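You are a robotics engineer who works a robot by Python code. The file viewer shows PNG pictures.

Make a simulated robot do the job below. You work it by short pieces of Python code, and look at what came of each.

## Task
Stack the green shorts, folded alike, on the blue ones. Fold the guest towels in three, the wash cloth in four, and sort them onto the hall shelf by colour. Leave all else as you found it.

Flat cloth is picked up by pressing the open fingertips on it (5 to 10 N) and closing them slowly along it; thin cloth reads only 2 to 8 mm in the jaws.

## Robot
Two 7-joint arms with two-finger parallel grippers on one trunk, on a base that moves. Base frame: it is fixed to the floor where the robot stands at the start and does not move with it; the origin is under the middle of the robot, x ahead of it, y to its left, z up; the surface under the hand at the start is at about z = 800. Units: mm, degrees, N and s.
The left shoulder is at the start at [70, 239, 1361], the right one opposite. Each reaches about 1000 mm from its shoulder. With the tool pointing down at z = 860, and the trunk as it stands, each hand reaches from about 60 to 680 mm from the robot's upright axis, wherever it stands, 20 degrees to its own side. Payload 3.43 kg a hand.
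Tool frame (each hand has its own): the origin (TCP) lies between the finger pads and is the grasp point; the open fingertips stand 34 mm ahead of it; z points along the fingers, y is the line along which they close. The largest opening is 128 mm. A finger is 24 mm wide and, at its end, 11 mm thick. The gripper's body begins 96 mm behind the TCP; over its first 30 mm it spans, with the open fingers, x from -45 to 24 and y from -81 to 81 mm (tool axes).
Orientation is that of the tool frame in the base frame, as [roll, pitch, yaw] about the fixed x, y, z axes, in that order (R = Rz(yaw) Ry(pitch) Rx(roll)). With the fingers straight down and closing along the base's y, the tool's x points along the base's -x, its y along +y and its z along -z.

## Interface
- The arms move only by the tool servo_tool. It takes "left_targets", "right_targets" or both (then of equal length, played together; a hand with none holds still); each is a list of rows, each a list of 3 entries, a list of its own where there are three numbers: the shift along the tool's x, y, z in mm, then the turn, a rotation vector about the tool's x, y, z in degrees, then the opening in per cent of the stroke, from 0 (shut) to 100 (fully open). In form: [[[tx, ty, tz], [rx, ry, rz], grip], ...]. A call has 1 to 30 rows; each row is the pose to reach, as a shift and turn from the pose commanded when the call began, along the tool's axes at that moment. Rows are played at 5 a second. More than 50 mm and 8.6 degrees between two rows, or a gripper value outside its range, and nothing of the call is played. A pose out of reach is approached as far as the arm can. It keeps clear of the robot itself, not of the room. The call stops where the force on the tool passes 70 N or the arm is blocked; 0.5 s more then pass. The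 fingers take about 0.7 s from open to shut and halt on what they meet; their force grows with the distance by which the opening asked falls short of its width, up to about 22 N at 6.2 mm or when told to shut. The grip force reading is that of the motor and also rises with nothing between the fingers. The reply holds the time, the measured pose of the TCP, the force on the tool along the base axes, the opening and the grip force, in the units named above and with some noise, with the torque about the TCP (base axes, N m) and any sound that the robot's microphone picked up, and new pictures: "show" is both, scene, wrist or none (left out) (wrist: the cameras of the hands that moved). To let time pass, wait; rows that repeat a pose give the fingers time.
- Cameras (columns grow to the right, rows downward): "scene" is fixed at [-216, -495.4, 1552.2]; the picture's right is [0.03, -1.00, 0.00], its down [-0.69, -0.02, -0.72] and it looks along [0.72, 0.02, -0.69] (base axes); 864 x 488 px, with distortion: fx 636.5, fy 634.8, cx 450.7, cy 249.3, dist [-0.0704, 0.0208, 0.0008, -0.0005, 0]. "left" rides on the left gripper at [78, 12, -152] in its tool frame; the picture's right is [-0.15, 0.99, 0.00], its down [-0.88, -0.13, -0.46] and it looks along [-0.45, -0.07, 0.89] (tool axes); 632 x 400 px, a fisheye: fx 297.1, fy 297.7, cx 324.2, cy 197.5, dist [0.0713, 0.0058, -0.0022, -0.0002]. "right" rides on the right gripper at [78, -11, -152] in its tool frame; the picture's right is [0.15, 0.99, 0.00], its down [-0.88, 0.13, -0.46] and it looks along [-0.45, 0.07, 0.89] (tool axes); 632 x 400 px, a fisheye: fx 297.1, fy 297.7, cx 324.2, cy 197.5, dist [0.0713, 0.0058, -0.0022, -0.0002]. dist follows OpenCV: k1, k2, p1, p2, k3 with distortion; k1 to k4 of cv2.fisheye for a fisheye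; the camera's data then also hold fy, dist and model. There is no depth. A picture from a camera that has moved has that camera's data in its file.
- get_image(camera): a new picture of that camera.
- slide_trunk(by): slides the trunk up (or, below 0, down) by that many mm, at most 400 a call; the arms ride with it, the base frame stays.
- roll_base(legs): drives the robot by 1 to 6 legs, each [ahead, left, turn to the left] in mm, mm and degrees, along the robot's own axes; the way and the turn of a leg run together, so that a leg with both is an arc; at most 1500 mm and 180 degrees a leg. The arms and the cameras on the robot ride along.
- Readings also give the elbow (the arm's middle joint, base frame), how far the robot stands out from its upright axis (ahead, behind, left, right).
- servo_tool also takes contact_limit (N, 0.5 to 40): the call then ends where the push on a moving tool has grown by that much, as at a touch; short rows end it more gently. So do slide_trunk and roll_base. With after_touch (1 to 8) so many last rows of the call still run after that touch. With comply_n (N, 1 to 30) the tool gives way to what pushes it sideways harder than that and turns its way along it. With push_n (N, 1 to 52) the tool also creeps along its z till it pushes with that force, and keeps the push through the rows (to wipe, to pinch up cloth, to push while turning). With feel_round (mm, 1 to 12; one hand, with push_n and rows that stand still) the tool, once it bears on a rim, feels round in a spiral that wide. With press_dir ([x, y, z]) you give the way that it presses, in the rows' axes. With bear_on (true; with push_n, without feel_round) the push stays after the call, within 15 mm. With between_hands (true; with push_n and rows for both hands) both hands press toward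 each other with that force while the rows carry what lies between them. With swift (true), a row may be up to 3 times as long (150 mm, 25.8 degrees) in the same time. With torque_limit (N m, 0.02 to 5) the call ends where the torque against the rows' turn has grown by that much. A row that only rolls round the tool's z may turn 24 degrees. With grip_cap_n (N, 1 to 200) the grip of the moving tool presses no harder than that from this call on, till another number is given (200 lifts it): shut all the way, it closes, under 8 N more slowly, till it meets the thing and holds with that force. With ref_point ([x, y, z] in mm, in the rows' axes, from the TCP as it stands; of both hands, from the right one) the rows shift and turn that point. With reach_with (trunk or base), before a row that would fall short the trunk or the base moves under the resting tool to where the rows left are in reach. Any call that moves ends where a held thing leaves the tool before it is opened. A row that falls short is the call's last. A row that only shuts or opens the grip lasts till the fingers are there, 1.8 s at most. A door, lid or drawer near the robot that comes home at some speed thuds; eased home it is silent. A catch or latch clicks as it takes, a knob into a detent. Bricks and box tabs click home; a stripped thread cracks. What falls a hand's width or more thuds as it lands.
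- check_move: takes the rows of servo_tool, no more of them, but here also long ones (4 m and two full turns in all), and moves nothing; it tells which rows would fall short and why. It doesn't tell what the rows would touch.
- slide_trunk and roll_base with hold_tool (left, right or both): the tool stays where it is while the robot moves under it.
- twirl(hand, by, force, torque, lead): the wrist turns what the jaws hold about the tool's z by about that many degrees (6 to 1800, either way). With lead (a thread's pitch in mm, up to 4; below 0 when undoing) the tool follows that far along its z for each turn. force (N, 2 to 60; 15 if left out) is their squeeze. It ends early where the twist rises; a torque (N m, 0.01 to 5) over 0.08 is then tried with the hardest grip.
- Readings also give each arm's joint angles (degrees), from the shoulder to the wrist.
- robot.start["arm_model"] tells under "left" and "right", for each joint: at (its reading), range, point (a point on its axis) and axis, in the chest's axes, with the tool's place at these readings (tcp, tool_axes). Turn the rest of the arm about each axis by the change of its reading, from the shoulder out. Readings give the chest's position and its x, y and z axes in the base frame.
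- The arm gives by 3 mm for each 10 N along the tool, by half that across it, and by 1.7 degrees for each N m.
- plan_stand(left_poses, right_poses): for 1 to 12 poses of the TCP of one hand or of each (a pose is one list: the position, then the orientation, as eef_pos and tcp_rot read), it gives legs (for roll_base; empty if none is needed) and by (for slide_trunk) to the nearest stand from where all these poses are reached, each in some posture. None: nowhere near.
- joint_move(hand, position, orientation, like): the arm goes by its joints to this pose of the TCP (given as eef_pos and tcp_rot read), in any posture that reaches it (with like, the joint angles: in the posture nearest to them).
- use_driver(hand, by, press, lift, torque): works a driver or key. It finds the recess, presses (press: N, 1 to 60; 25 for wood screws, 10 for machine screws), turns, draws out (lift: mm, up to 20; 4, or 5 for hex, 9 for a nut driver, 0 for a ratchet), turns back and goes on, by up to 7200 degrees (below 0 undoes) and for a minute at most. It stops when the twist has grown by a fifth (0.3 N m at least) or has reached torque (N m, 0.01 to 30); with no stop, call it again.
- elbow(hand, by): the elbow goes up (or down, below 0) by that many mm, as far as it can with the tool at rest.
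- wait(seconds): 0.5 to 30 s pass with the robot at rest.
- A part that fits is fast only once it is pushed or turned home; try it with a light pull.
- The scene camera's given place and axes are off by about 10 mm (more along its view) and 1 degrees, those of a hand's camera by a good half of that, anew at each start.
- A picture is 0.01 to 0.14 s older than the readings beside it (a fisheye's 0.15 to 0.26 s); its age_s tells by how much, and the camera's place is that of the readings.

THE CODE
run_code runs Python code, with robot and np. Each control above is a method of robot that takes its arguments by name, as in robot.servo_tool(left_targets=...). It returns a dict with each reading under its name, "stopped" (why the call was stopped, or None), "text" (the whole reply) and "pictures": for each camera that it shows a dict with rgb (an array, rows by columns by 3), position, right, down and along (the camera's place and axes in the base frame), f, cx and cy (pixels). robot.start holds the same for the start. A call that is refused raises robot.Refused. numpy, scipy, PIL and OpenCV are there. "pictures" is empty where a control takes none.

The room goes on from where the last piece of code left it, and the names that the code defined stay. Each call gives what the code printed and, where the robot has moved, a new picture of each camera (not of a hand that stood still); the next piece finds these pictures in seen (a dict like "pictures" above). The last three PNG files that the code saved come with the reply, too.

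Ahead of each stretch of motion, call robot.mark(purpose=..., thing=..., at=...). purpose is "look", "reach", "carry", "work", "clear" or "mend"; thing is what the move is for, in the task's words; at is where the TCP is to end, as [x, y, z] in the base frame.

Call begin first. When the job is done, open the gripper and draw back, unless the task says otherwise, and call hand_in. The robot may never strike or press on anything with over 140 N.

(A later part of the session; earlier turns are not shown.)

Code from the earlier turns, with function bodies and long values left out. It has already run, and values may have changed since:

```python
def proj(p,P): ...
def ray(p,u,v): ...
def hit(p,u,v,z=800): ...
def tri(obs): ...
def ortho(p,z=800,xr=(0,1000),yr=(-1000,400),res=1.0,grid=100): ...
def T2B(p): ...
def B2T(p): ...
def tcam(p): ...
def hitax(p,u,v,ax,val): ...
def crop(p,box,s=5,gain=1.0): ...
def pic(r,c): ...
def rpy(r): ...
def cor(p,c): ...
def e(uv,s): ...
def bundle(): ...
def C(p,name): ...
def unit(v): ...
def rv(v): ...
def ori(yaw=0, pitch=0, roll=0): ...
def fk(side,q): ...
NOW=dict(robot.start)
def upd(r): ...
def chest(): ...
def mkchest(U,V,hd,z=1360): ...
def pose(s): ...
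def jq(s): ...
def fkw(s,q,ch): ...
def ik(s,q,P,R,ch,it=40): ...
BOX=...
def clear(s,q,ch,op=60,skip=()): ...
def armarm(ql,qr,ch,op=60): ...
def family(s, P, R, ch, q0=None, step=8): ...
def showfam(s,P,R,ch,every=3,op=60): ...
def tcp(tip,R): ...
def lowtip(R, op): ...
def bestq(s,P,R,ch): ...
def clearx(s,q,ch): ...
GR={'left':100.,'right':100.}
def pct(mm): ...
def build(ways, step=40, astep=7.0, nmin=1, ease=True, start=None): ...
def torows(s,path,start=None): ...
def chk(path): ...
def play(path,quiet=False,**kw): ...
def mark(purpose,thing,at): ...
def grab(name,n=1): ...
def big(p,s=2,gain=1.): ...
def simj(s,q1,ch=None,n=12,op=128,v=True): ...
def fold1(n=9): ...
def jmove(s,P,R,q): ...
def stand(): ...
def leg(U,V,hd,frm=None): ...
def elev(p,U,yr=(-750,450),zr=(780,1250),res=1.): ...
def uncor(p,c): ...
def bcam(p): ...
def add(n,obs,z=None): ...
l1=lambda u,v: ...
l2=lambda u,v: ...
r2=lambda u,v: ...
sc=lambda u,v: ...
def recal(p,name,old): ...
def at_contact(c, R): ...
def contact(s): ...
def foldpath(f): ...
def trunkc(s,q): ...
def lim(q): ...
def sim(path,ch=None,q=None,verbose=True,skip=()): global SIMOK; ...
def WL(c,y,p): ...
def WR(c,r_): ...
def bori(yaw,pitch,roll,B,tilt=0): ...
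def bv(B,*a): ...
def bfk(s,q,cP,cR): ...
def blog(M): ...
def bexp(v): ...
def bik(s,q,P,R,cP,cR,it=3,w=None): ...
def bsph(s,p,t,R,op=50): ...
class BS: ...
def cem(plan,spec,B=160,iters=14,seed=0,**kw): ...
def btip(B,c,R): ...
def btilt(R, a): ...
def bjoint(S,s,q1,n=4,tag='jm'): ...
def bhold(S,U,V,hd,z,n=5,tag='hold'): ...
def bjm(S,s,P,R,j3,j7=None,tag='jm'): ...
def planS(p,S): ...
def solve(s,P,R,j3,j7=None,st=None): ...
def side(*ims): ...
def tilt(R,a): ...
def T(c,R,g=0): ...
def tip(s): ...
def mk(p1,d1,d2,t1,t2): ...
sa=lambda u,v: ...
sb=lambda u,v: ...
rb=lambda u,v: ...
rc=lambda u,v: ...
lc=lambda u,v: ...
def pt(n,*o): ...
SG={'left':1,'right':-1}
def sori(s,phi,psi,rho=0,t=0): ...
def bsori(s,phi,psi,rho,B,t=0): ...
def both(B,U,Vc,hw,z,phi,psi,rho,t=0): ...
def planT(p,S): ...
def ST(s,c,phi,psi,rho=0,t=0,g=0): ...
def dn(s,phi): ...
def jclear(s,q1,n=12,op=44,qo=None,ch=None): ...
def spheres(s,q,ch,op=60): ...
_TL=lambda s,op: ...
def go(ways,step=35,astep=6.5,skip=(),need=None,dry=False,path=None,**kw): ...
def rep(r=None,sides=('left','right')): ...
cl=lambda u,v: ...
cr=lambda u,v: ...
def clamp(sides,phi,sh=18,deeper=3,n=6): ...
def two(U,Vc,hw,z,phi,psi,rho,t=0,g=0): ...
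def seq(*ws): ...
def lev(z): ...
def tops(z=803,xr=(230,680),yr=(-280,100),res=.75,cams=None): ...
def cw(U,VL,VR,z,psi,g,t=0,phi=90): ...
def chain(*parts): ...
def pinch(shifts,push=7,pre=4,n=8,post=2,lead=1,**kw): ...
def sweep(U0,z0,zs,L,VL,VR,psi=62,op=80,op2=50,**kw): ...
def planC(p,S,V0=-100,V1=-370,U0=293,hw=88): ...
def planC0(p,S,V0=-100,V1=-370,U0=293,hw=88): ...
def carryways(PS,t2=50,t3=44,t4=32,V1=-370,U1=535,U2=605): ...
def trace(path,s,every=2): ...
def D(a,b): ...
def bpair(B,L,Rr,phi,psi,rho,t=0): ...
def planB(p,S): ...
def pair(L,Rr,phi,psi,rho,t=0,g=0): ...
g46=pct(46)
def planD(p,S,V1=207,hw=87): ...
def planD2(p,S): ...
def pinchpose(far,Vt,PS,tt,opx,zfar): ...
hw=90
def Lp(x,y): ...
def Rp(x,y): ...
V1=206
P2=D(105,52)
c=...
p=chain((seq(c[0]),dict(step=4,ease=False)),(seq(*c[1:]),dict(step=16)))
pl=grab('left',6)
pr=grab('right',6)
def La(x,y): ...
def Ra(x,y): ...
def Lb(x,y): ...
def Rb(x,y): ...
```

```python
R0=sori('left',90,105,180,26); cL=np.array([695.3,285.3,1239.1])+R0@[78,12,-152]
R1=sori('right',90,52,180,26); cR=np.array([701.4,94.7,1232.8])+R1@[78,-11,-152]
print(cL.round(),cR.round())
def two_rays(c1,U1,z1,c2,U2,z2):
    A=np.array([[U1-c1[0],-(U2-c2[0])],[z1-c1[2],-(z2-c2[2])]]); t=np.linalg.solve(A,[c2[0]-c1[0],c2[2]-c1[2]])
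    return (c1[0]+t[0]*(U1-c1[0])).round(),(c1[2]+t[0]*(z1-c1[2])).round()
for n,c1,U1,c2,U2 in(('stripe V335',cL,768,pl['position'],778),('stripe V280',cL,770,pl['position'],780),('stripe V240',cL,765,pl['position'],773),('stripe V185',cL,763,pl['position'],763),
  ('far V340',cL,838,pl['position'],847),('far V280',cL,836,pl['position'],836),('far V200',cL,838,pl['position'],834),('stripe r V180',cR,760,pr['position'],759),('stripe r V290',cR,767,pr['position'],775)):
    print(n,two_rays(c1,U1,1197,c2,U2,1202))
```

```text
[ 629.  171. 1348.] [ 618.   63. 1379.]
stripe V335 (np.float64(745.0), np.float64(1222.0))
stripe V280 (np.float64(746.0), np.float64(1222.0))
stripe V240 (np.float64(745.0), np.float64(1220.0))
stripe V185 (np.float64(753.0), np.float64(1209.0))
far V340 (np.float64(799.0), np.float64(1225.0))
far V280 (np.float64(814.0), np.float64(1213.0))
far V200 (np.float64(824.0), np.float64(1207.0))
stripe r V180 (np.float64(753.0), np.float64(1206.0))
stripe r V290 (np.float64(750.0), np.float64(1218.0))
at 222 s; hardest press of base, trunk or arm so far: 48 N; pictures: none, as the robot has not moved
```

```python
def L1(c,psi,t,g=0,phi=90,rho=180): return ST('left',c,phi,psi,rho,t,g)
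mark('mend','folded blue towel',L1([742,283,1210],104,27)[0])
r=go({'left':[L1([705,284,1256],105,33,pct(12)),L1([742,283,1238],104,27,pct(8))]},step=24,need=dict(lim=13))
r=go({'left':[L1([742,283,1205],104,27,pct(8))]},step=6,need=dict(clear=0,lim=13),contact_limit=4,ease=False)
pl=grab('left',3); pr=grab('right',3)
side(crop(pl,(200,0,440,245),3,.95),crop(pr,(280,0,410,245),3,.95)).save('a.png')
```

```text
sim left 6 rows err 0 clear (43, 'shelf', 'finger', 5) trunk 215 lim 16 q [ 84.  -7. -21.  18.  10. -72.  86.] elb [ 292.  157. 1439.]
 arms (67, 'cam', 'cam', 0)
left tcp [ 729.9  276.9 1267.3] tip [ 744.9  285.1 1237.9] F [0.2 1.6 0.6] op 8.4 gf 0.1 q [ 83.  -7. -20.  20.   9. -74.  86.] elb [ 286.  161. 1435.] (45, 'shelf', 'finger')
 sim left 6 rows err 2 clear (10, 'shelf', 'finger', 5) trunk 696 lim 8 q [ 85.  -9. -20.  10.   9. -66.  85.] elb [ 292.  148. 1445.]
 arms (51, 'cam', 'finger', 5)
Traceback (most recent call last):
  File "code129", line 4, in <module>
    r=go({'left':[L1([742,283,1205],104,27,pct(8))]},step=6,need=dict(clear=0,lim=13),contact_limit=4,ease=False)
  File "code67", line 11, in go
    if bad: raise RuntimeError('NOT PLAYED '+str(bad))
            ^^^^^^^^^^^^^^^^^^^^^^^^^^^^^^^^^^^^^^^^^^
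RuntimeError: NOT PLAYED ['lim']
at 224 s; hardest press of base, trunk or arm so far: 48 N; pictures: scene, left
```

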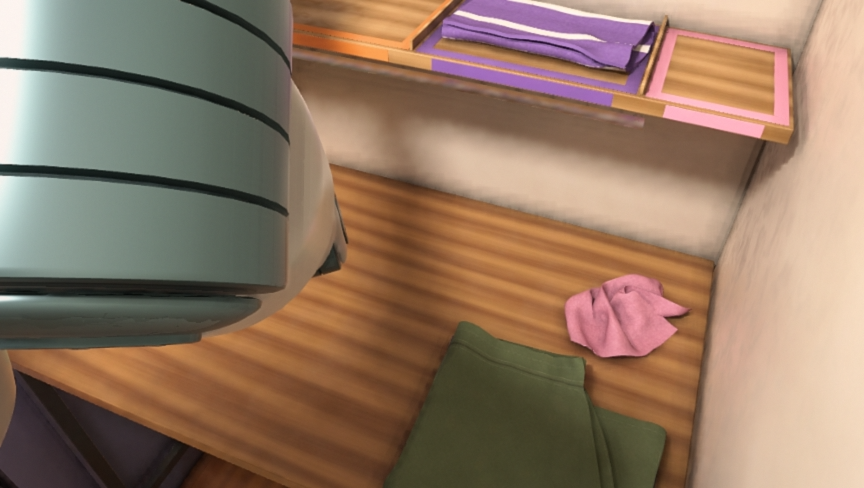

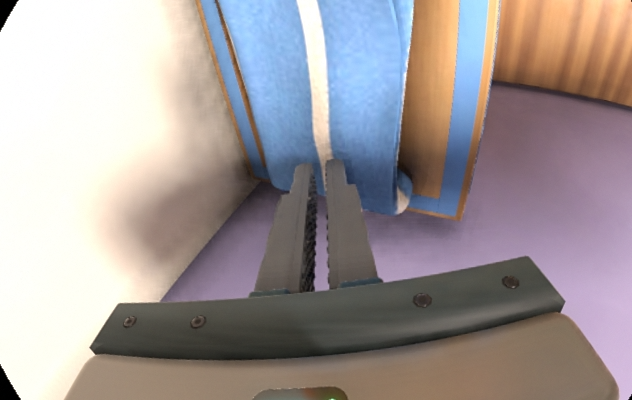

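```python
r=go({'left':[L1([742,283,1206],104,35,pct(8))]},step=6,need=dict(clear=0,lim=13,arms=15),contact_limit=4,ease=False)
pl=grab('left',3); pr=grab('right',3)
side(crop(pl,(200,0,440,245),3,.95),crop(pr,(280,0,410,245),3,.95)).save('a.png')
```

```text
sim left 6 rows err 0 clear (9, 'shelf', 'finger', 5) trunk 683 lim 16 q [ 70.  -3. -21.  42.   8. -75.  89.] elb [ 267.  180. 1334.]
 arms (41, 'cam', 'finger', 5)
STOPPED stopped in row 6 (left hand): the force on the tool changed by as much as was asked; the commanded pose now lies on the row's line, as far along as the tool got
left tcp [ 722.3  274.3 1240.4] tip [ 740.9  282.7 1213.2] F [-0.6  1.   3.6] op 8.0 gf 0.0 q [ 69.  -3. -20.  45.   7. -77.  89.] elb [ 265.  179. 1334.] (18, 'shelf', 'finger')
stopped in row 6 (left hand): the force on the tool changed by as much as was asked; the commanded pose now lies on the row's line, as far along as the tool got
at 227 s; hardest press of base, trunk or arm so far: 48 N; pictures: scene, left, a.png
```

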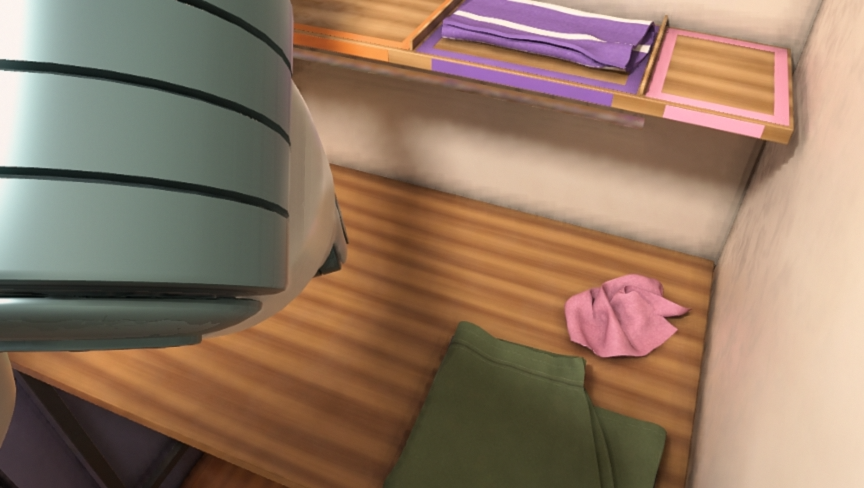

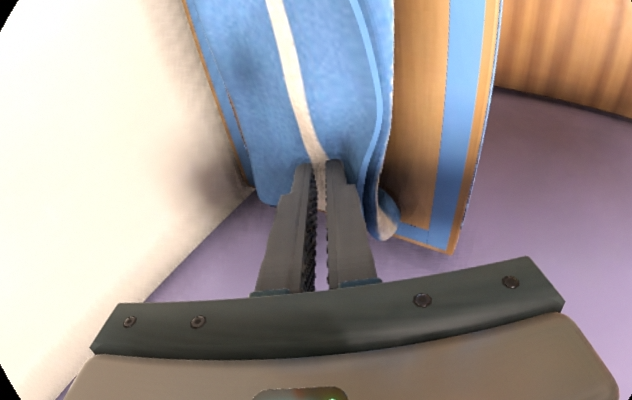

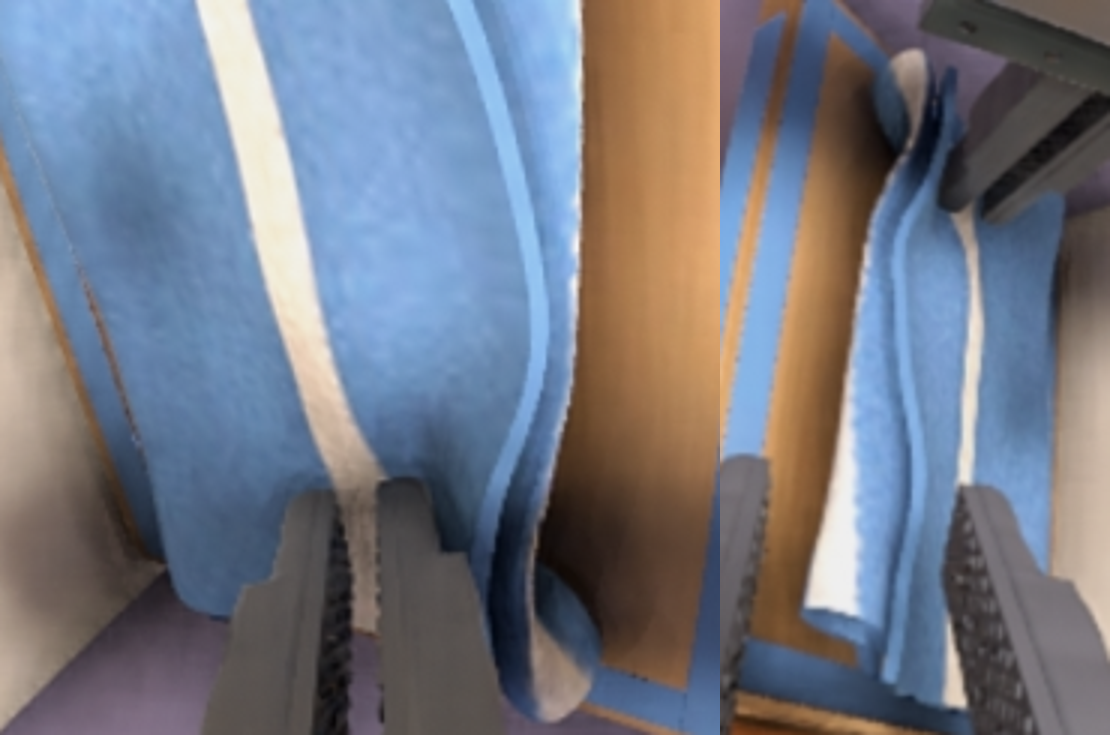

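```python
mark('clear','folded blue towel',L1([680,288,1250],105,40)[0])
r=go({'left':[L1([732,283,1240],104,36,pct(12)),L1([680,288,1250],105,40,pct(40))]},step=18,need=dict(lim=13))
pl=grab('left',5); pr=grab('right',5)
side(crop(pl,(200,0,400,215),4,.95),crop(pr,(280,0,410,245),4,.95)).save('a.png')
```

```text
sim left 6 rows err 0 clear (26, 'shelf', 'finger', 0) trunk 216 lim 20 q [ 60.   2. -19.  72.   7. -88.  91.] elb [ 229.  209. 1265.]
 arms (52, 'cam', 'finger', 0)
left tcp [ 657.1  279.2 1272.4] tip [ 678.   287.9 1247.1] F [ 0.3 -0.1  0.3] op 39.5 gf 0.0 q [ 60.   2. -19.  74.   7. -90.  90.] elb [ 226.  208. 1262.] (43, 'shelf', 'finger')
at 229 s; hardest press of base, trunk or arm so far: 48 N; pictures: scene, left, a.png
```

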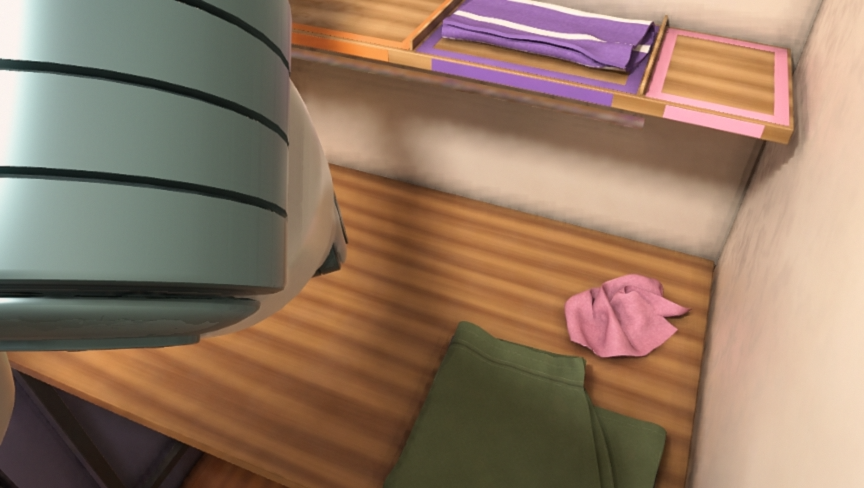

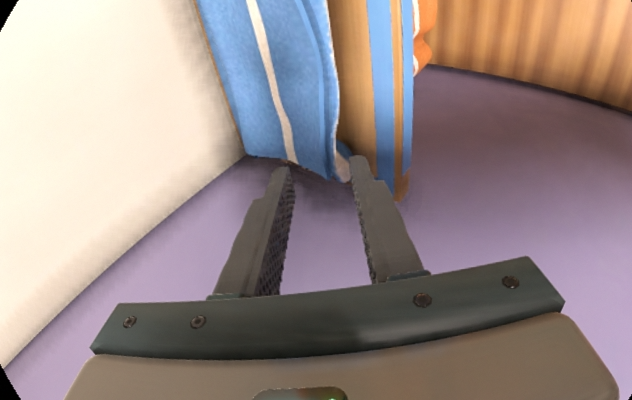

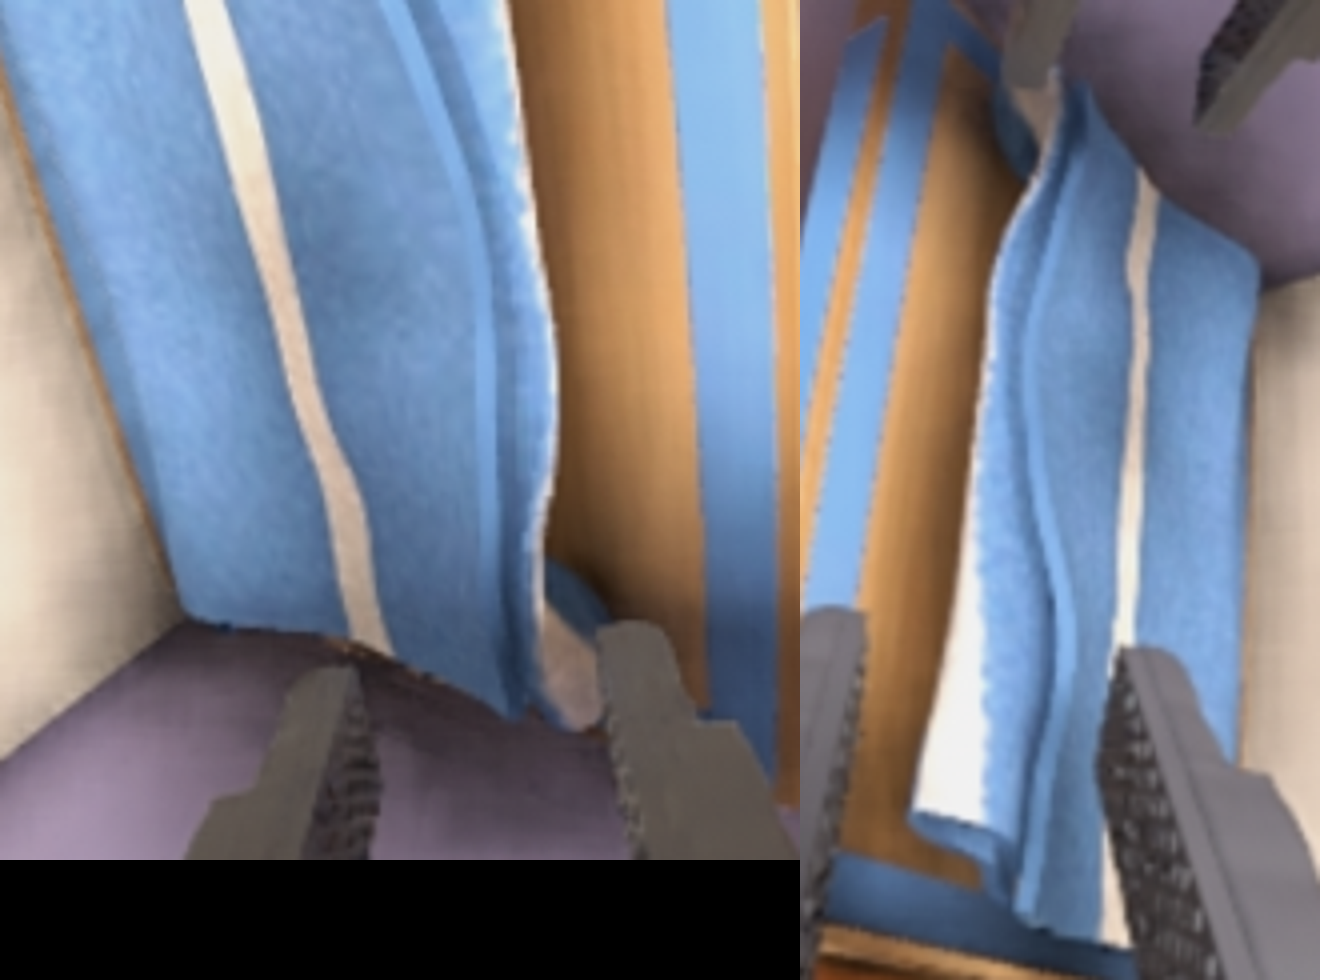

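```python
def La(x,y): return (pl,)+tuple(e((x,y),4)+[200,0])
def Ra(x,y): return (pr,)+tuple(e((x-800,y),4)+[280,0])
print(pl['position'].round(),pr['position'].round())
pt('flap end',La(508,716),Ra(1086,82)); pt('mid stripe',La(376,648),Ra(1147,180)); pt('far left',La(185,612),Ra(1258,262)); pt('stripe high',La(548,712),Ra(1060,68))
tops(1205,(640,880),(40,370),.45,cams=(pl,pr))
```

```text
[ 565.  165. 1363.] [ 490.   42. 1381.]
flap end [ 706.  324. 1213.] 0.7
mid stripe [ 757.  328. 1202.] 0.3
far left [ 805.  318. 1221.] 1.5
stripe high [ 694.  320. 1213.] 1.3
at 229 s; hardest press of base, trunk or arm so far: 48 N; pictures: a.png
```

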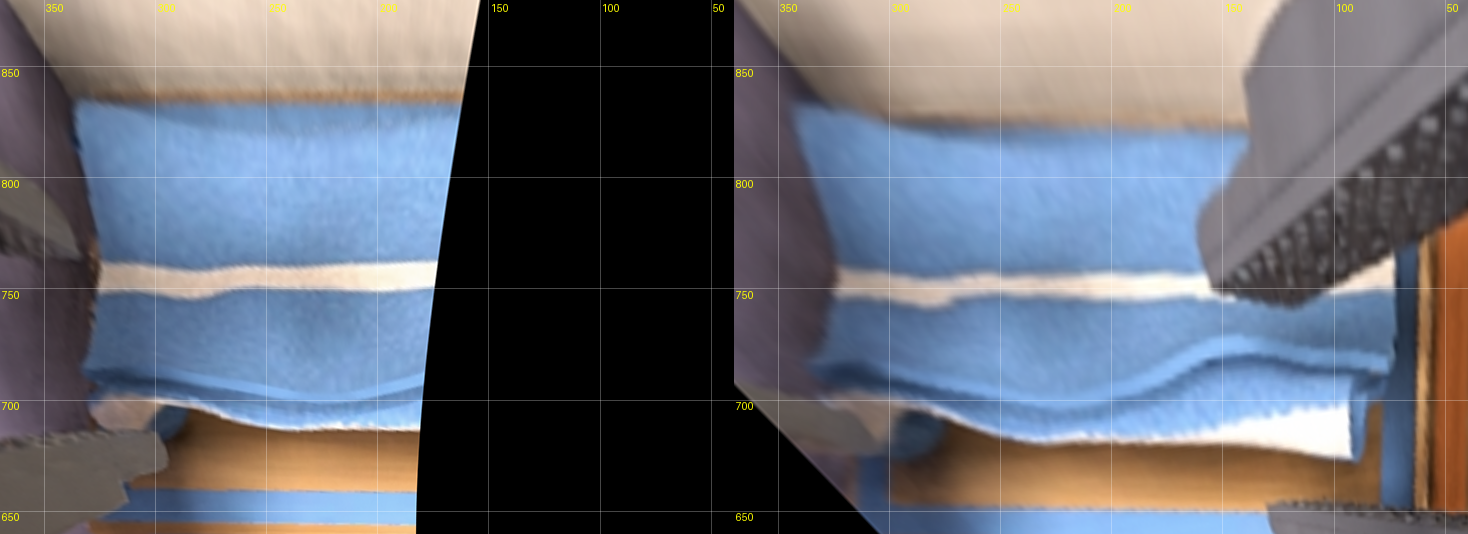

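```python
BOX['rail']=([720,85,878],[772,370,1118]); BOX['bar']=([724,-525,1090],[764,370,1116])
BS.NEED.update(arm=45,lim=14)
def one(B,s,c,phi,psi,rho,t=0): return btip(B,c,bsori(s,phi,psi,rho,B,t))
def planO(p,S):
    B=S.B
    S.go(3,'out',left=one(B,'left',(p['UL1'],p['VL1'],p['zL1']),p['fL1'],p['sL1'],p['rL1'],p['tL1']),right=one(B,'right',(p['UR1'],p['VR1'],p['zR1']),p['fR1'],p['sR1'],p['rR1'],p['tR1']))
    S.go(4,'mid',left=one(B,'left',(p['UL2'],p['VL2'],p['zL2']),p['fL2'],p['sL2'],p['rL2'],0),right=one(B,'right',(p['UR2'],p['VR2'],p['zR2']),p['fR2'],p['sR2'],p['rR2'],0))
    S.go(4,'pre',left=one(B,'left',(p['UL3'],p['VL3'],p['zL3']),p['fL3'],p['sL3'],p['rL3'],0),right=one(B,'right',(728,55,1040),p['fs'],p['ss'],0))
    S.skip=('rail',)
    S.go(2,'grip',right=one(B,'right',(747,125,1045),p['fs'],p['ss'],0))
    S.go(3,'slid',right=one(B,'right',(742,-165,1045),p['fs'],p['ss'],0))
    S.go(2,'off',right=one(B,'right',(715,-235,1030),p['fs'],p['ss'],0))
    S.go(2,'down',right=one(B,'right',(p['UR4'],-225,950),52,15,0))
    S.base(-65,-130,0,1452,n=3)
    S.go(4,'pre2',**bpair(B,(680,45,886),(680,-200,886),52,25,0))
    S.go(2,'grasp',**bpair(B,(748,17,886),(745,-173,886),52,25,0))
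    S.cost+=(80-p['fs'])*.03+abs(p['ss']+8)*.02+abs(p['rL3'])*.002
specO=dict(UL1=(520,620),VL1=(170,270),zL1=(1180,1290),fL1=(40,90),sL1=(50,100),rL1=(120,180),tL1=(20,60),UR1=(520,600),VR1=(-80,60),zR1=(1150,1270),fR1=(60,100),sR1=(15,50),rR1=(120,175),tR1=(10,45),
 UL2=(430,600),VL2=(130,260),zL2=(1000,1200),fL2=(0,60),sL2=(10,70),rL2=(50,130),UR2=(520,660),VR2=(-80,30),zR2=(980,1100),fR2=(45,90),sR2=(-15,20),rR2=(50,100),
 UL3=(430,600),VL3=(120,260),zL3=(920,1080),fL3=(0,50),sL3=(5,45),rL3=(0,80),fs=(55,85),ss=(-22,5),UR4=(560,690))
bp=cem(planO,specO,B=240,iters=26,seed=1)
```

```text
score 1.72 {'UL1': 617, 'VL1': 243, 'zL1': 1274, 'fL1': 55, 'sL1': 94, 'rL1': 174, 'tL1': 48, 'UR1': 558, 'VR1': -9, 'zR1': 1201, 'fR1': 97, 'sR1': 44, 'rR1': 129, 'tR1': 13, 'UL2': 572, 'VL2': 131, 'zL2': 1046, 'fL2': 58, 'sL2': 55, 'rL2': 127, 'UR2': 565, 'VR2': -35, 'zR2': 1016, 'fR2': 84, 'sR2': 5, 'rR2': 50, 'UL3': 565, 'VL3': 120, 'zL3': 993, 'fL3': 32, 'sL3': 5, 'rL3': 80, 'fs': 56, 'ss': -5, 'UR4': 655}
out     l q[ 50  -3  -5  95  10 -99 110] e[ 211  171 1205] a96 h67 t143 l15 | r q[ 39  15 -13 106  57 -99  87] e[ 362 -367 1153] a143 h91 t165 l16 aa212 r14
mid     l q[ 44   1 -10  69  42 -98  65] e[ 175  188 1169] a65 h32 t144 l17 | r q[ 15  16  -7  78 101 -59 -36] e[ 228 -437 1064] a119 h92 t133 l39 aa253 r14
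pre     l q[ 18   0   3  71  84 -56  -8] e[  31  124 1057] a65 h90 t94 l22 | r q[  29   -3    7   54  102  -40 -109] e[ 267 -276 1095] a119 h35 t101 l19 aa180 r14
grip    l q[ 18   0   3  71  84 -56  -8] e[  31  124 1057] a65 h90 t94 l22 | r q[  39   -8   11   36  106  -39 -122] e[ 307 -223 1143] a98 h20 t107 l15 aa132 r14
slid    l q[ 18   0   3  71  84 -56  -8] e[  31  124 1057] a65 h90 t94 l22 | r q[ 20  13  12  63 108 -51 -99] e[ 259 -414 1077] a109 h23 t137 l33 aa379 r14
off     l q[ 18   0   3  71  84 -56  -8] e[  31  124 1057] a65 h90 t94 l22 | r q[  15   17   16   65  111  -56 -100] e[ 232 -455 1069] a114 h52 t141 l35 aa416 r14
down    l q[ 18   0   3  71  84 -56  -8] e[  31  124 1057] a65 h90 t94 l22 | r q[  3  22   4  83  89 -38 -73] e[ 168 -511 1060] a93 h41 t140 l44 aa405 r14
base    l q[ 18   0   3  71  84 -56  -8] e[ 175  112 1055] a154 h90 t94 l22 | r q[  3  22   4  83  89 -38 -73] e[  65 -528 1059] a64 h40 t140 l44 aa405 r15
pre2    l q[ 23  13  -3  59  78 -56 -83] e[ 202  206 1079] a63 h65 t141 l30 | r q[ 23  11 -16  62  78 -44 -74] e[ 203 -437 1076] a110 h20 t126 l33 aa290 r14
grasp   l q[ 36   9  -3  37  80 -54 -93] e[ 287  175 1129] a110 h65 t151 l15 | r q[ 35   5 -15  41  83 -44 -86] e[ 279 -394 1120] a117 h65 t130 l18 aa235 r14
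{'arm': 64, 'hand': 20, 'trunk': 94, 'lim': 15, 'arms': 130, 'reach': 15}
at 229 s; hardest press of base, trunk or arm so far: 48 N; pictures: none, as the robot has not moved
```

```python
fs,ss=56,-6; g80=pct(80)
wl=[ST('left',[612,243,1268],60,92,172,48,g46),ST('left',[568,135,1060],58,53,125,2,g46),ST('left',[565,120,990],34,8,76,0,g46)]
wr=[ST('right',[558,-5,1200],95,42,129,13,pct(55)),ST('right',[570,-30,1020],82,5,50,0,pct(70)),ST('right',[718,55,1030],fs,ss,0,0,g80)]
p=build({'left':wl,'right':wr},step=42,astep=8); sim(p); trace(p,'left',3)
```

```text
sim left 23 rows err 0 clear (22, 'shelf', 'finger', 10) trunk 99 lim 15 q [ 20.  -0.   3.  69.  79. -59. -10.] elb [  38.  127. 1062.]
 sim right 23 rows err 0 clear (38, 'shelf', 'body', 9) trunk 96 lim 18 q [  29.   -5.   10.   51.  102.  -42. -113.] elb [ 259. -268. 1095.]
 arms (102, 'cam', 'finger', 0)
0 [ 670.  284. 1252.] [ 59.   2. -18.  75.   8. -90.  91.] 25
3 [ 628.  260. 1266.] [ 53.   1. -10.  89.  12. -96.  99.] 19
6 [ 606.  231. 1262.] [ 49.  -0.  -5.  95.  18. -99. 100.] 16
9 [ 591.  189. 1196.] [  46.    1.   -5.   91.   30. -100.   89.] 15
12 [ 578.  150. 1106.] [ 43.   2.  -7.  81.  39. -97.  74.] 18
15 [ 568.  132. 1047.] [ 39.   3.  -8.  75.  45. -91.  58.] 24
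18 [ 569.  124. 1013.] [ 27.   2.  -3.  80.  53. -72.  35.] 25
21 [566. 120. 992.] [ 21.   0.   2.  72.  75. -59.  -2.] 23
at 229 s; hardest press of base, trunk or arm so far: 48 N; pictures: none, as the robot has not moved
```

```python
wl=[ST('left',[608,243,1268],60,91,172,50,g46),ST('left',[560,135,1060],57,51,124,3,g46),ST('left',[560,120,990],34,8,72,0,g46)]
mark('reach','orange guest towel',wr[-1][0])
r=go({'left':wl,'right':wr},step=42,astep=8,need=dict(lim=13))
pl=grab('left',3); pr=grab('right',3); ps=grab('scene',2)
side(big(pr),big(pl)).save('a.png')
```

```text
sim left 23 rows err 0 clear (30, 'shelf', 'finger', 10) trunk 100 lim 17 q [ 20.   1.   2.  71.  80. -59. -13.] elb [  32.  131. 1060.]
 sim right 23 rows err 0 clear (38, 'shelf', 'body', 9) trunk 96 lim 18 q [  29.   -5.   10.   51.  102.  -42. -113.] elb [ 259. -268. 1095.]
 arms (102, 'cam', 'finger', 0)
left tcp [532.7 137.6 995.9] tip [560.6 118.7 991.2] F [0.7 0.1 0.2] op 45.7 gf 0.2 q [ 20.   0.   3.  71.  80. -60. -13.] elb [  33.  126. 1061.] (39, 'lwall', 'wrist')
right tcp [ 699.1   24.4 1030.1] tip [ 718.    52.5 1033.7] F [0.6 0.6 0.8] op 79.7 gf 0.0 q [  28.   -5.   10.   53.  101.  -42. -111.] elb [ 254. -269. 1094.] (44, 'bar', 'finger')
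at 235 s; hardest press of base, trunk or arm so far: 48 N; pictures: scene, right, left
```

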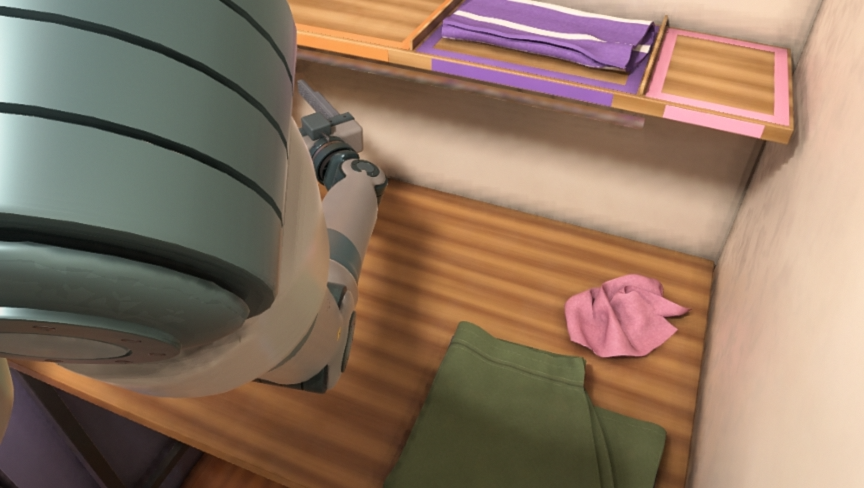

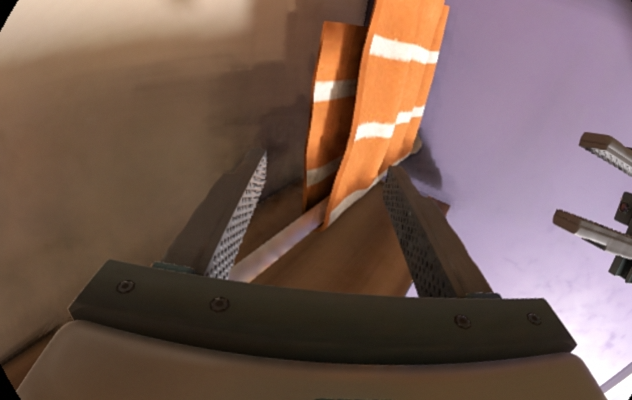

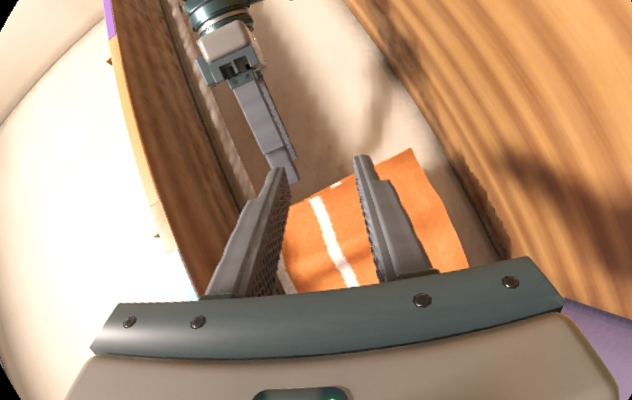

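```python
print(hitax(pr,355,130,1,97).round(),hitax(pr,346,155,1,96).round(),hitax(pr,308,150,1,89).round(),hitax(pr,306,176,1,89).round())
pt('s2',(pr,356,131),(pl,315,198))
wg=ST('right',[752,122,1036],fs,ss,0,0,g80)
mark('reach','orange guest towel',wg[0])
r=go({'right':[ST('right',[738,90,1034],fs,ss,0,0,g80),wg]},step=20,skip=('rail',),need=dict(lim=12))
P,R=pose('right'); path={'right':[(P+np.array([-4,0,0])*min(1,k/6),R,g80*(1-k/7)) for k in range(1,8)]+[(P+[-4,0,0],R,0)]*2}
r=play(path)
```

```text
[ 724.   97. 1013.] [ 727.   96. 1035.] [ 759.   89. 1040.] [ 757.   89. 1064.]
s2 [ 724.  100. 1018.] 3.9
 sim right 5 rows err 0 clear (28, 'bar', 'body', 4) trunk 99 lim 15 q [  45.   -8.   18.   22.  108.  -45. -134.] elb [ 333. -223. 1174.]
 arms (81, 'finger', 'body', 4)
right tcp [ 733.3   96.5 1030.6] tip [ 752.2  124.6 1034.1] F [0.4 0.6 0.5] op 79.7 gf 0.1 q [  44.   -8.   18.   24.  107.  -44. -133.] elb [ 330. -223. 1168.] (28, 'bar', 'body')
right tcp [ 728.7   95.1 1030.9] tip [ 747.6  123.2 1034.3] F [-0.1  0.2  1.3] op 6.1 gf 12.0 q [  42.   -8.   17.   29.  106.  -43. -130.] elb [ 313. -225. 1160.] (30, 'bar', 'body')
at 251 s; hardest press of base, trunk or arm so far: 48 N; pictures: scene, right
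```

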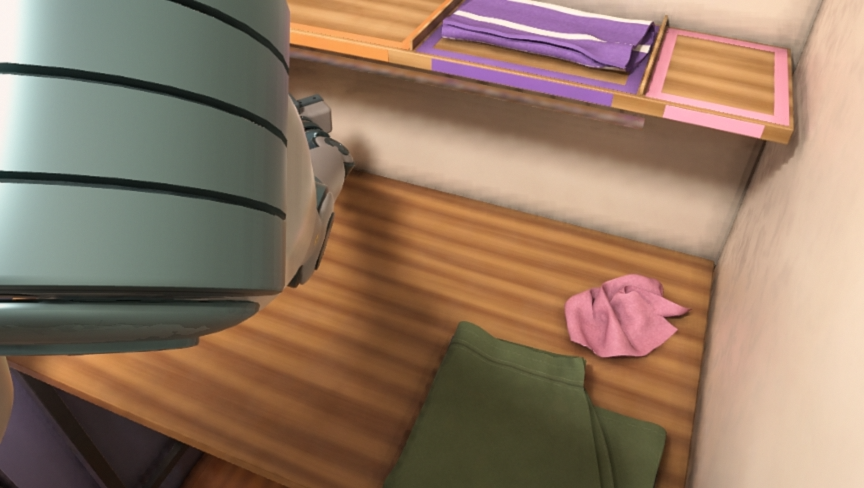

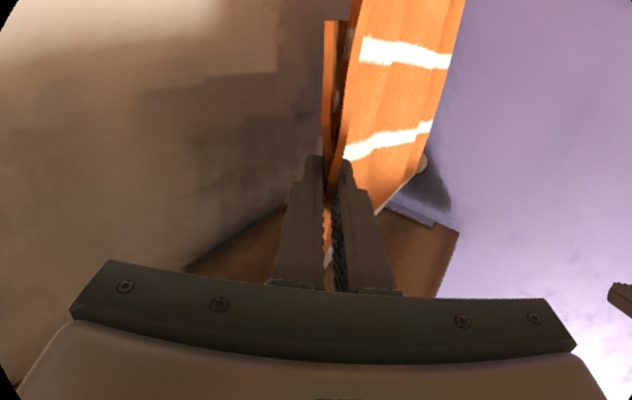

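```python
ws=[ST('right',[745,60,1042],58,-7,0,0,0),ST('right',[741,-165,1042],62,-7,0,0,0)]
mark('carry','orange guest towel',ws[-1][0])
r=go({'right':ws},step=26,skip=('rail',),need=dict(lim=12))
print(NOW['time_s'])
pl=grab('left',2); pr=grab('right',2); ps=grab('scene',2)
side(big(pr),big(pl)).save('a.png')
```

```text
sim right 13 rows err 0 clear (23, 'bar', 'body', 10) trunk 113 lim 15 q [  26.   13.   16.   52.  108.  -63. -104.] elb [ 288. -407. 1096.]
 arms (88, 'finger', 'body', 0)
right tcp [ 724.9 -195.2 1036.9] tip [ 740.7 -165.3 1041.2] F [ 0.7  0.4 -0.2] op 6.1 gf 11.9 q [  26.   13.   16.   53.  108.  -63. -104.] elb [ 284. -408. 1092.] (23, 'bar', 'body')
254.7
at 255 s; hardest press of base, trunk or arm so far: 48 N; pictures: scene, right
```

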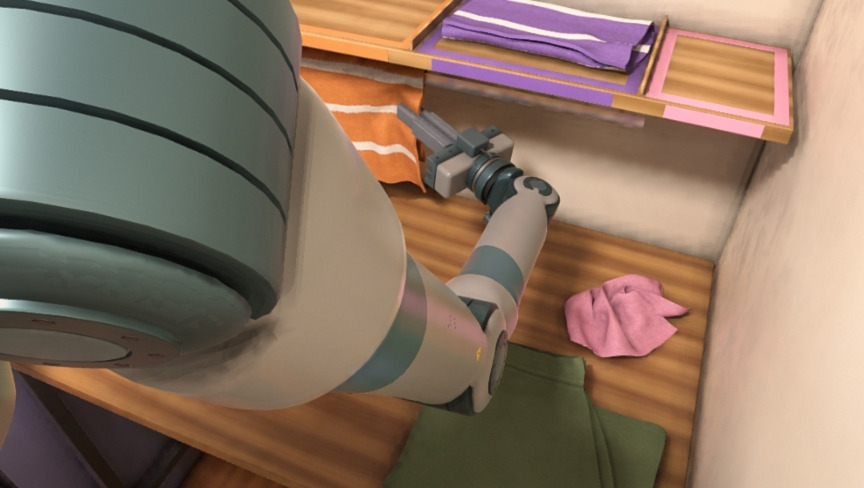

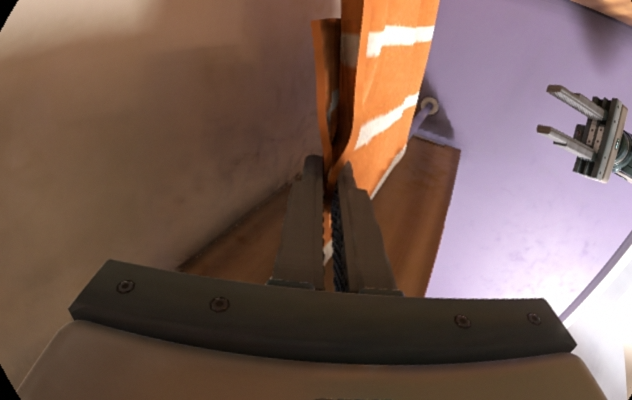

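```python
BOX['rail']=([715,-205,878],[772,50,1118])
S=BS(1,v=True); B=1; S.skip=('rail',)
S.go(2,'off',right=one(B,'right',(712,-222,1030),60,-4,0),left=one(B,'left',(570,108,975),37,12,55))
S.skip=()
S.go(3,'down',right=one(B,'right',(668,-215,905),52,22,0),left=one(B,'left',(615,75,915),46,20,10))
bhold(S,-65,-130,0,1452,n=6)
S.go(2,'pre2',**bpair(B,(680,45,886),(680,-200,886),52,25,0))
S.skip=('rail',)
S.go(2,'grasp',**bpair(B,(748,17,886),(745,-173,886),52,25,0))
print(S.m)
```

```text
off     l q[ 21   1  -1  68  78 -60 -28] e[  47  141 1066] a61 h84 t103 l24 | r q[ 17  16  18  63 107 -61 -98] e[ 245 -445 1074] a118 h44 t142 l33 aa407 r14
down    l q[ 36   0  -8  39  80 -60 -86] e[ 136  162 1125] a70 h74 t125 l17 | r q[  7  19   5  77  78 -42 -69] e[ 187 -480 1057] a111 h23 t134 l41 aa335 r14
hold    l q[  9  14   3  79  79 -54 -66] e[ 105  216 1046] a52 h74 t125 l36 | r q[ 19   9  -9  67  77 -49 -76] e[ 181 -432 1065] a112 h23 t118 l32 aa335 r14
pre2    l q[ 23  13  -3  59  78 -56 -83] e[ 202  205 1079] a64 h65 t141 l30 | r q[ 22   8 -11  62  74 -48 -76] e[ 200 -420 1072] a109 h20 t118 l30 aa290 r14
grasp   l q[ 36   9  -3  37  80 -54 -93] e[ 287  175 1129] a110 h65 t151 l15 | r q[ 34   3 -10  41  78 -46 -87] e[ 278 -384 1118] a117 h65 t126 l18 aa235 r14
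{'arm': array([52.4024907]), 'hand': array([20.3628557]), 'trunk': array([101.547753]), 'lim': array([15.07963539]), 'arms': array([235.98761978]), 'reach': array([14.94796421])}
at 255 s; hardest press of base, trunk or arm so far: 48 N; pictures: none, as the robot has not moved
```

```python
P,R=pose('right'); Pl,Rl=pose('left')
p0={'right':[(P,R,pct(25)),(P,R,pct(50))],'left':[(Pl,Rl,g46)]*2}
wr=[ST('right',[712,-222,1030],60,-4,0,0,pct(62)),ST('right',[668,-215,905],52,22,0,0,g46)]
wl=[ST('left',[570,108,975],37,12,55,0,g46),ST('left',[615,75,915],46,20,10,0,g46)]
p=chain(({'right':[(P,R,pct(60))],'left':[(Pl,Rl,g46)]},dict(nmin=3,ease=False)),({'right':wr,'left':wl},dict(step=30,astep=8)))
mark('reach','orange guest towel',tcp([745,-173,886],sori('right',52,25,0)))
r=go(None,path=p,skip=('rail',),need=dict(lim=12))
lg=leg(-65,-130,0); print(lg)
r=robot.roll_base(legs=[lg],hold_tool='both'); upd(r); rep(r); print(stand())
pl=grab('left',3); pr=grab('right',3); ps=grab('scene',3)
```

```text
sim right 13 rows err 0 clear (24, 'bar', 'body', 0) trunk 134 lim 36 q [  8.  18.   5.  76.  78. -42. -69.] elb [ 186. -479. 1057.]
 sim left 13 rows err 0 clear (40, 'lwall', 'wrist', 0) trunk 99 lim 23 q [ 38.  -0.  -7.  36.  80. -60. -88.] elb [ 141.  160. 1134.]
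 arms (256, 'finger', 'finger', 12)
right tcp [ 647.8 -239.8  918.3] tip [ 667.4 -215.   905.6] F [-0.2  0.6 -0.2] op 45.8 gf 0.0 q [  7.  19.   4.  78.  77. -41. -67.] elb [ 183. -484. 1056.] (27, 'stack', 'cam')
left tcp [591.5  97.7 927.4] tip [613.8  74.9 915.8] F [ 0.1  0.3 -0.3] op 45.7 gf 0.2 q [ 36.   0.  -7.  39.  80. -60. -86.] elb [ 134.  159. 1126.] (51, 'lwall', 'wrist')
[47.3, 52.3, -22.0]
left tcp [591.1 100.4 929.3] tip [613.3  77.5 917.5] F [ 0.6 -0.5  0.1] op 45.7 gf 0.0 q [  9.  14.   4.  78.  79. -55. -66.] elb [ 100.  210. 1050.] (47, 'lwall', 'wrist')
right tcp [ 646.1 -237.9  919.9] tip [ 665.8 -213.3  907.1] F [0.1 0.3 0.4] op 45.8 gf 0.1 q [ 19.  10. -10.  68.  76. -47. -74.] elb [ 176. -437. 1066.] (28, 'stack', 'cam')
[ -68.82287719 -127.51306433   -0.1       ]
at 269 s; hardest press of base, trunk or arm so far: 48 N; pictures: scene, right, left
```

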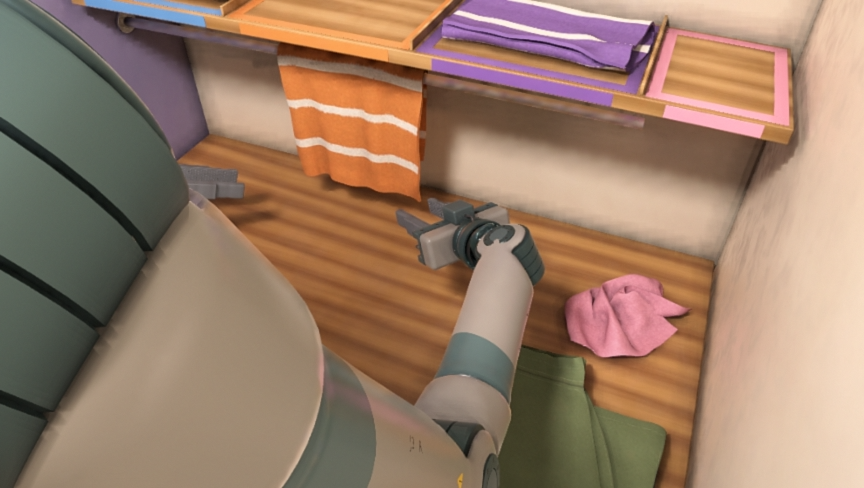

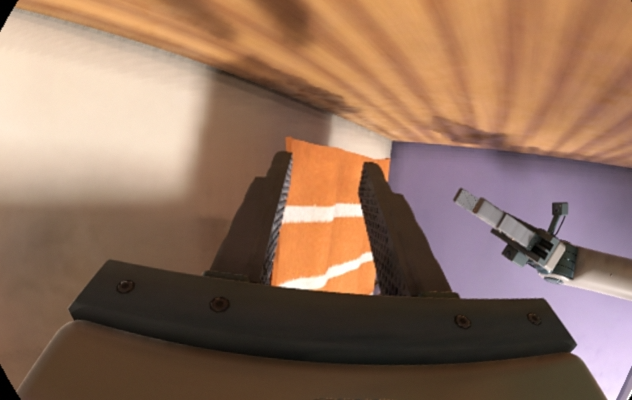

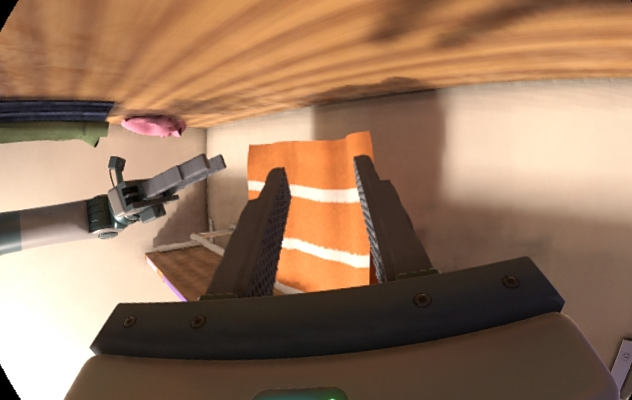

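```python
side(crop(pl,(235,115,385,300),4,1.1),crop(pr,(270,120,410,300),4,1.1)).save('a.png')
crop(ps,(285,135,440,215),8).save('b.png')
BL=pt('BL',(ps,307,176),(pl,370,131),(pr,390,158)); BR=pt('BR',(ps,419.5,201.5),(pl,248,145),(pr,286,136))
```

```text
BL [728.  27. 872.] 3.2
BR [ 718. -200.  881.] 2.0
at 269 s; hardest press of base, trunk or arm so far: 48 N; pictures: a.png, b.png
```

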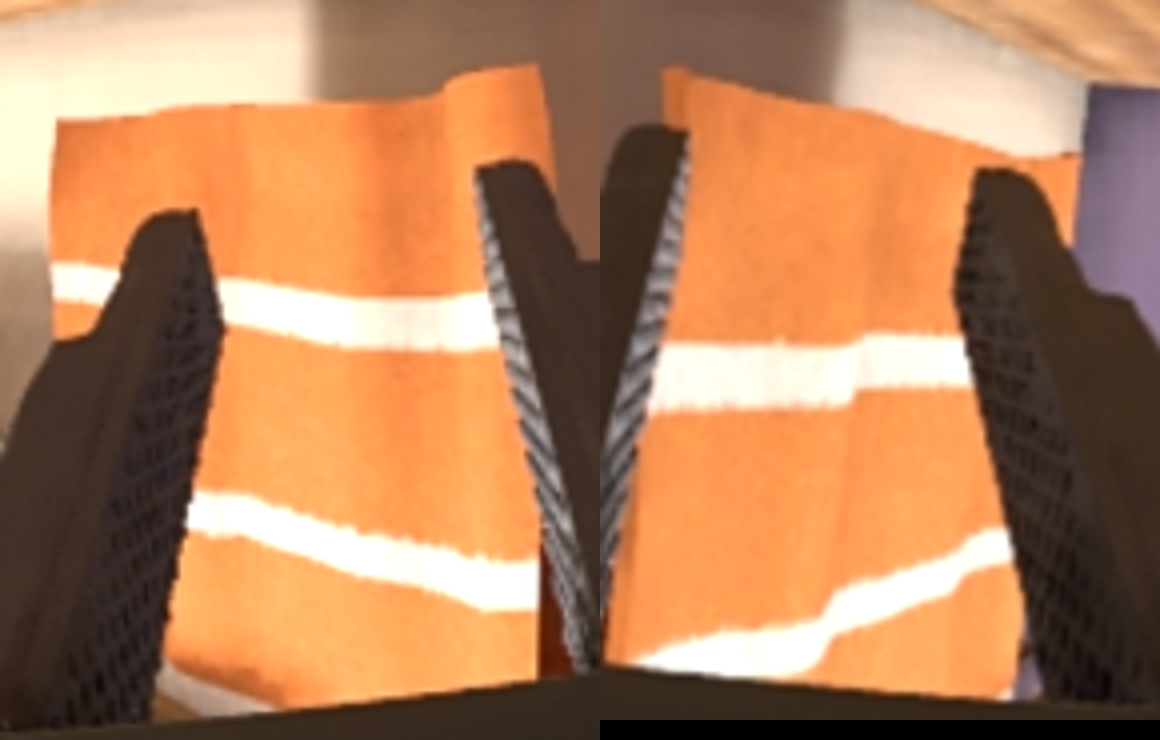

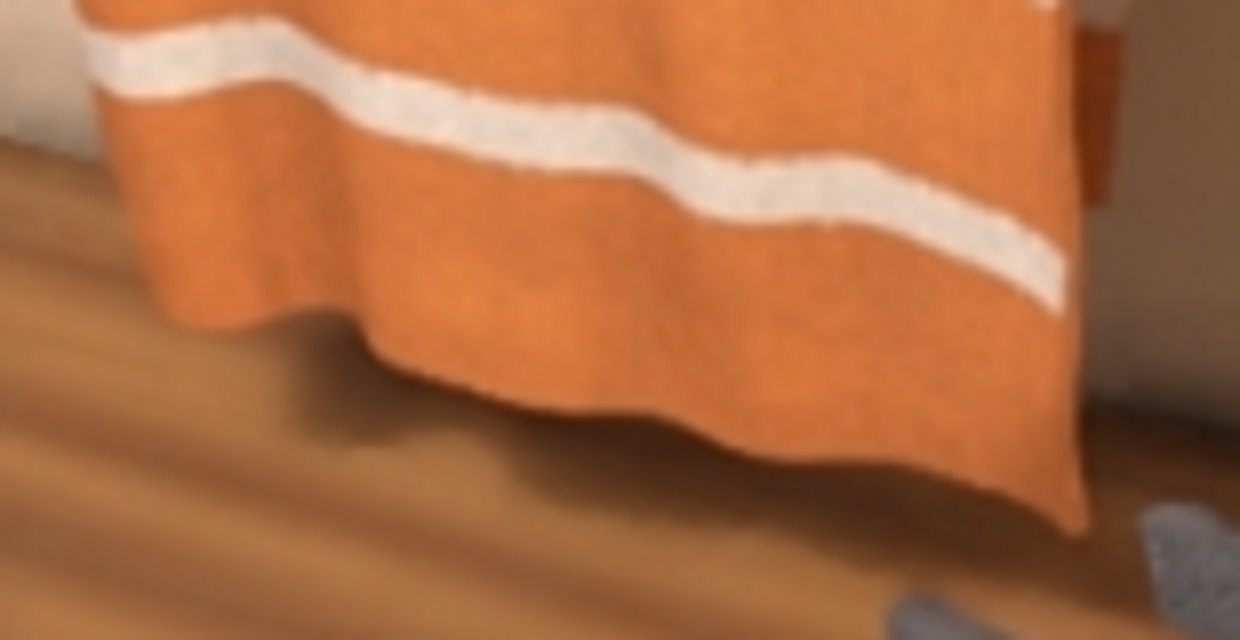

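```python
def Sb(x,y): return (ps,)+tuple(e((x,y),8)+[285,135])
def Lc(x,y): return (pl,)+tuple(e((x,y),4)+[235,115])
def Rc(x,y): return (pr,)+tuple(e((x-600,y),4)+[270,120])
BR=pt('BR',Sb(1080,537),Lc(56,120),Rc(674,68)); BL=pt('BL',Sb(172,318),Lc(539,64),Rc(1080,155))
for x,y in((1080,537),(1020,500),(950,475),(890,462),(780,462)): print(hit(*Sb(x,y),BR[2]).round(),end=' ')
print()
for x,y in((172,318),(220,331),(280,318),(330,309),(360,322),(380,356),(450,388)): print(hit(*Sb(x,y),BL[2]).round(),end=' ')
```

```text
BR [ 718. -199.  881.] 0.9
BL [728.  28. 873.] 1.9
[ 718. -199.  881.] [ 725. -182.  881.] [ 727. -165.  881.] [ 727. -151.  881.] [ 718. -129.  881.] 
[726.  24. 873.] [725.  12. 873.] [734.   1. 873.] [741.  -7. 873.] [739. -16. 873.] [730. -26. 873.] [725. -46. 873.]
at 269 s; hardest press of base, trunk or arm so far: 48 N; pictures: none, as the robot has not moved
```

```python
FG=D(52,52); SGp=D(25,25)
w0=pair((675,45,886),(685,-208,893),D(51,52),D(24,24),D(2,0),0,g46)
wa=pair(BL+[-12,3,4],BR+[-10,-3,4],FG,SGp,0,0,g46)
wb=pair(BL+[15,-21,4],BR+[16,21,4],FG,SGp,0,0,g46)
mark('reach','orange guest towel',wb['left'][0])
r=go(seq(w0,wa,wb),step=22,skip=('rail',),need=dict(lim=12))
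r=clamp(SG,FG,sh=15,deeper=2)
print(GR)
```

```text
sim left 9 rows err 0 clear (52, 'lwall', 'wrist', 0) trunk 128 lim 30 q [ 38.   7.  -1.  32.  80. -53. -97.] elb [ 290.  164. 1138.]
 sim right 9 rows err 0 clear (24, 'stack', 'cam', 1) trunk 120 lim 27 q [ 33.   4. -11.  43.  78. -46. -86.] elb [ 266. -391. 1114.]
 arms (149, 'finger', 'finger', 8)
left tcp [724.5  29.7 892.4] tip [743.5   5.5 878. ] F [-0.7  0.7  0.1] op 45.7 gf 0.0 q [ 37.   8.  -1.  34.  80. -53. -96.] elb [ 281.  164. 1132.] (51, 'rail', 'body')
right tcp [ 715.9 -204.2  898.5] tip [ 734.9 -180.   884.1] F [ 0.6 -0.4 -0.1] op 45.8 gf 0.1 q [ 32.   4. -11.  45.  78. -45. -85.] elb [ 262. -397. 1111.] (59, 'stack', 'cam')
left tcp [714.2  19.9 890.3] tip [733.3  -4.3 875.9] F [ 0.3  0.2 -0.6] op 3.5 gf 17.7 q [ 34.   7.  -2.  40.  78. -53. -92.] elb [ 264.  160. 1119.] (51, 'rail', 'body')
right tcp [ 704.5 -193.5  898. ] tip [ 723.4 -169.4  883.5] F [ 0.4 -0.5  0.1] op 3.4 gf 17.6 q [ 30.   4. -12.  49.  76. -45. -81.] elb [ 248. -393. 1103.] (51, 'stack', 'cam')
{'left': 0, 'right': 0}
at 274 s; hardest press of base, trunk or arm so far: 48 N; pictures: scene, right, left
```

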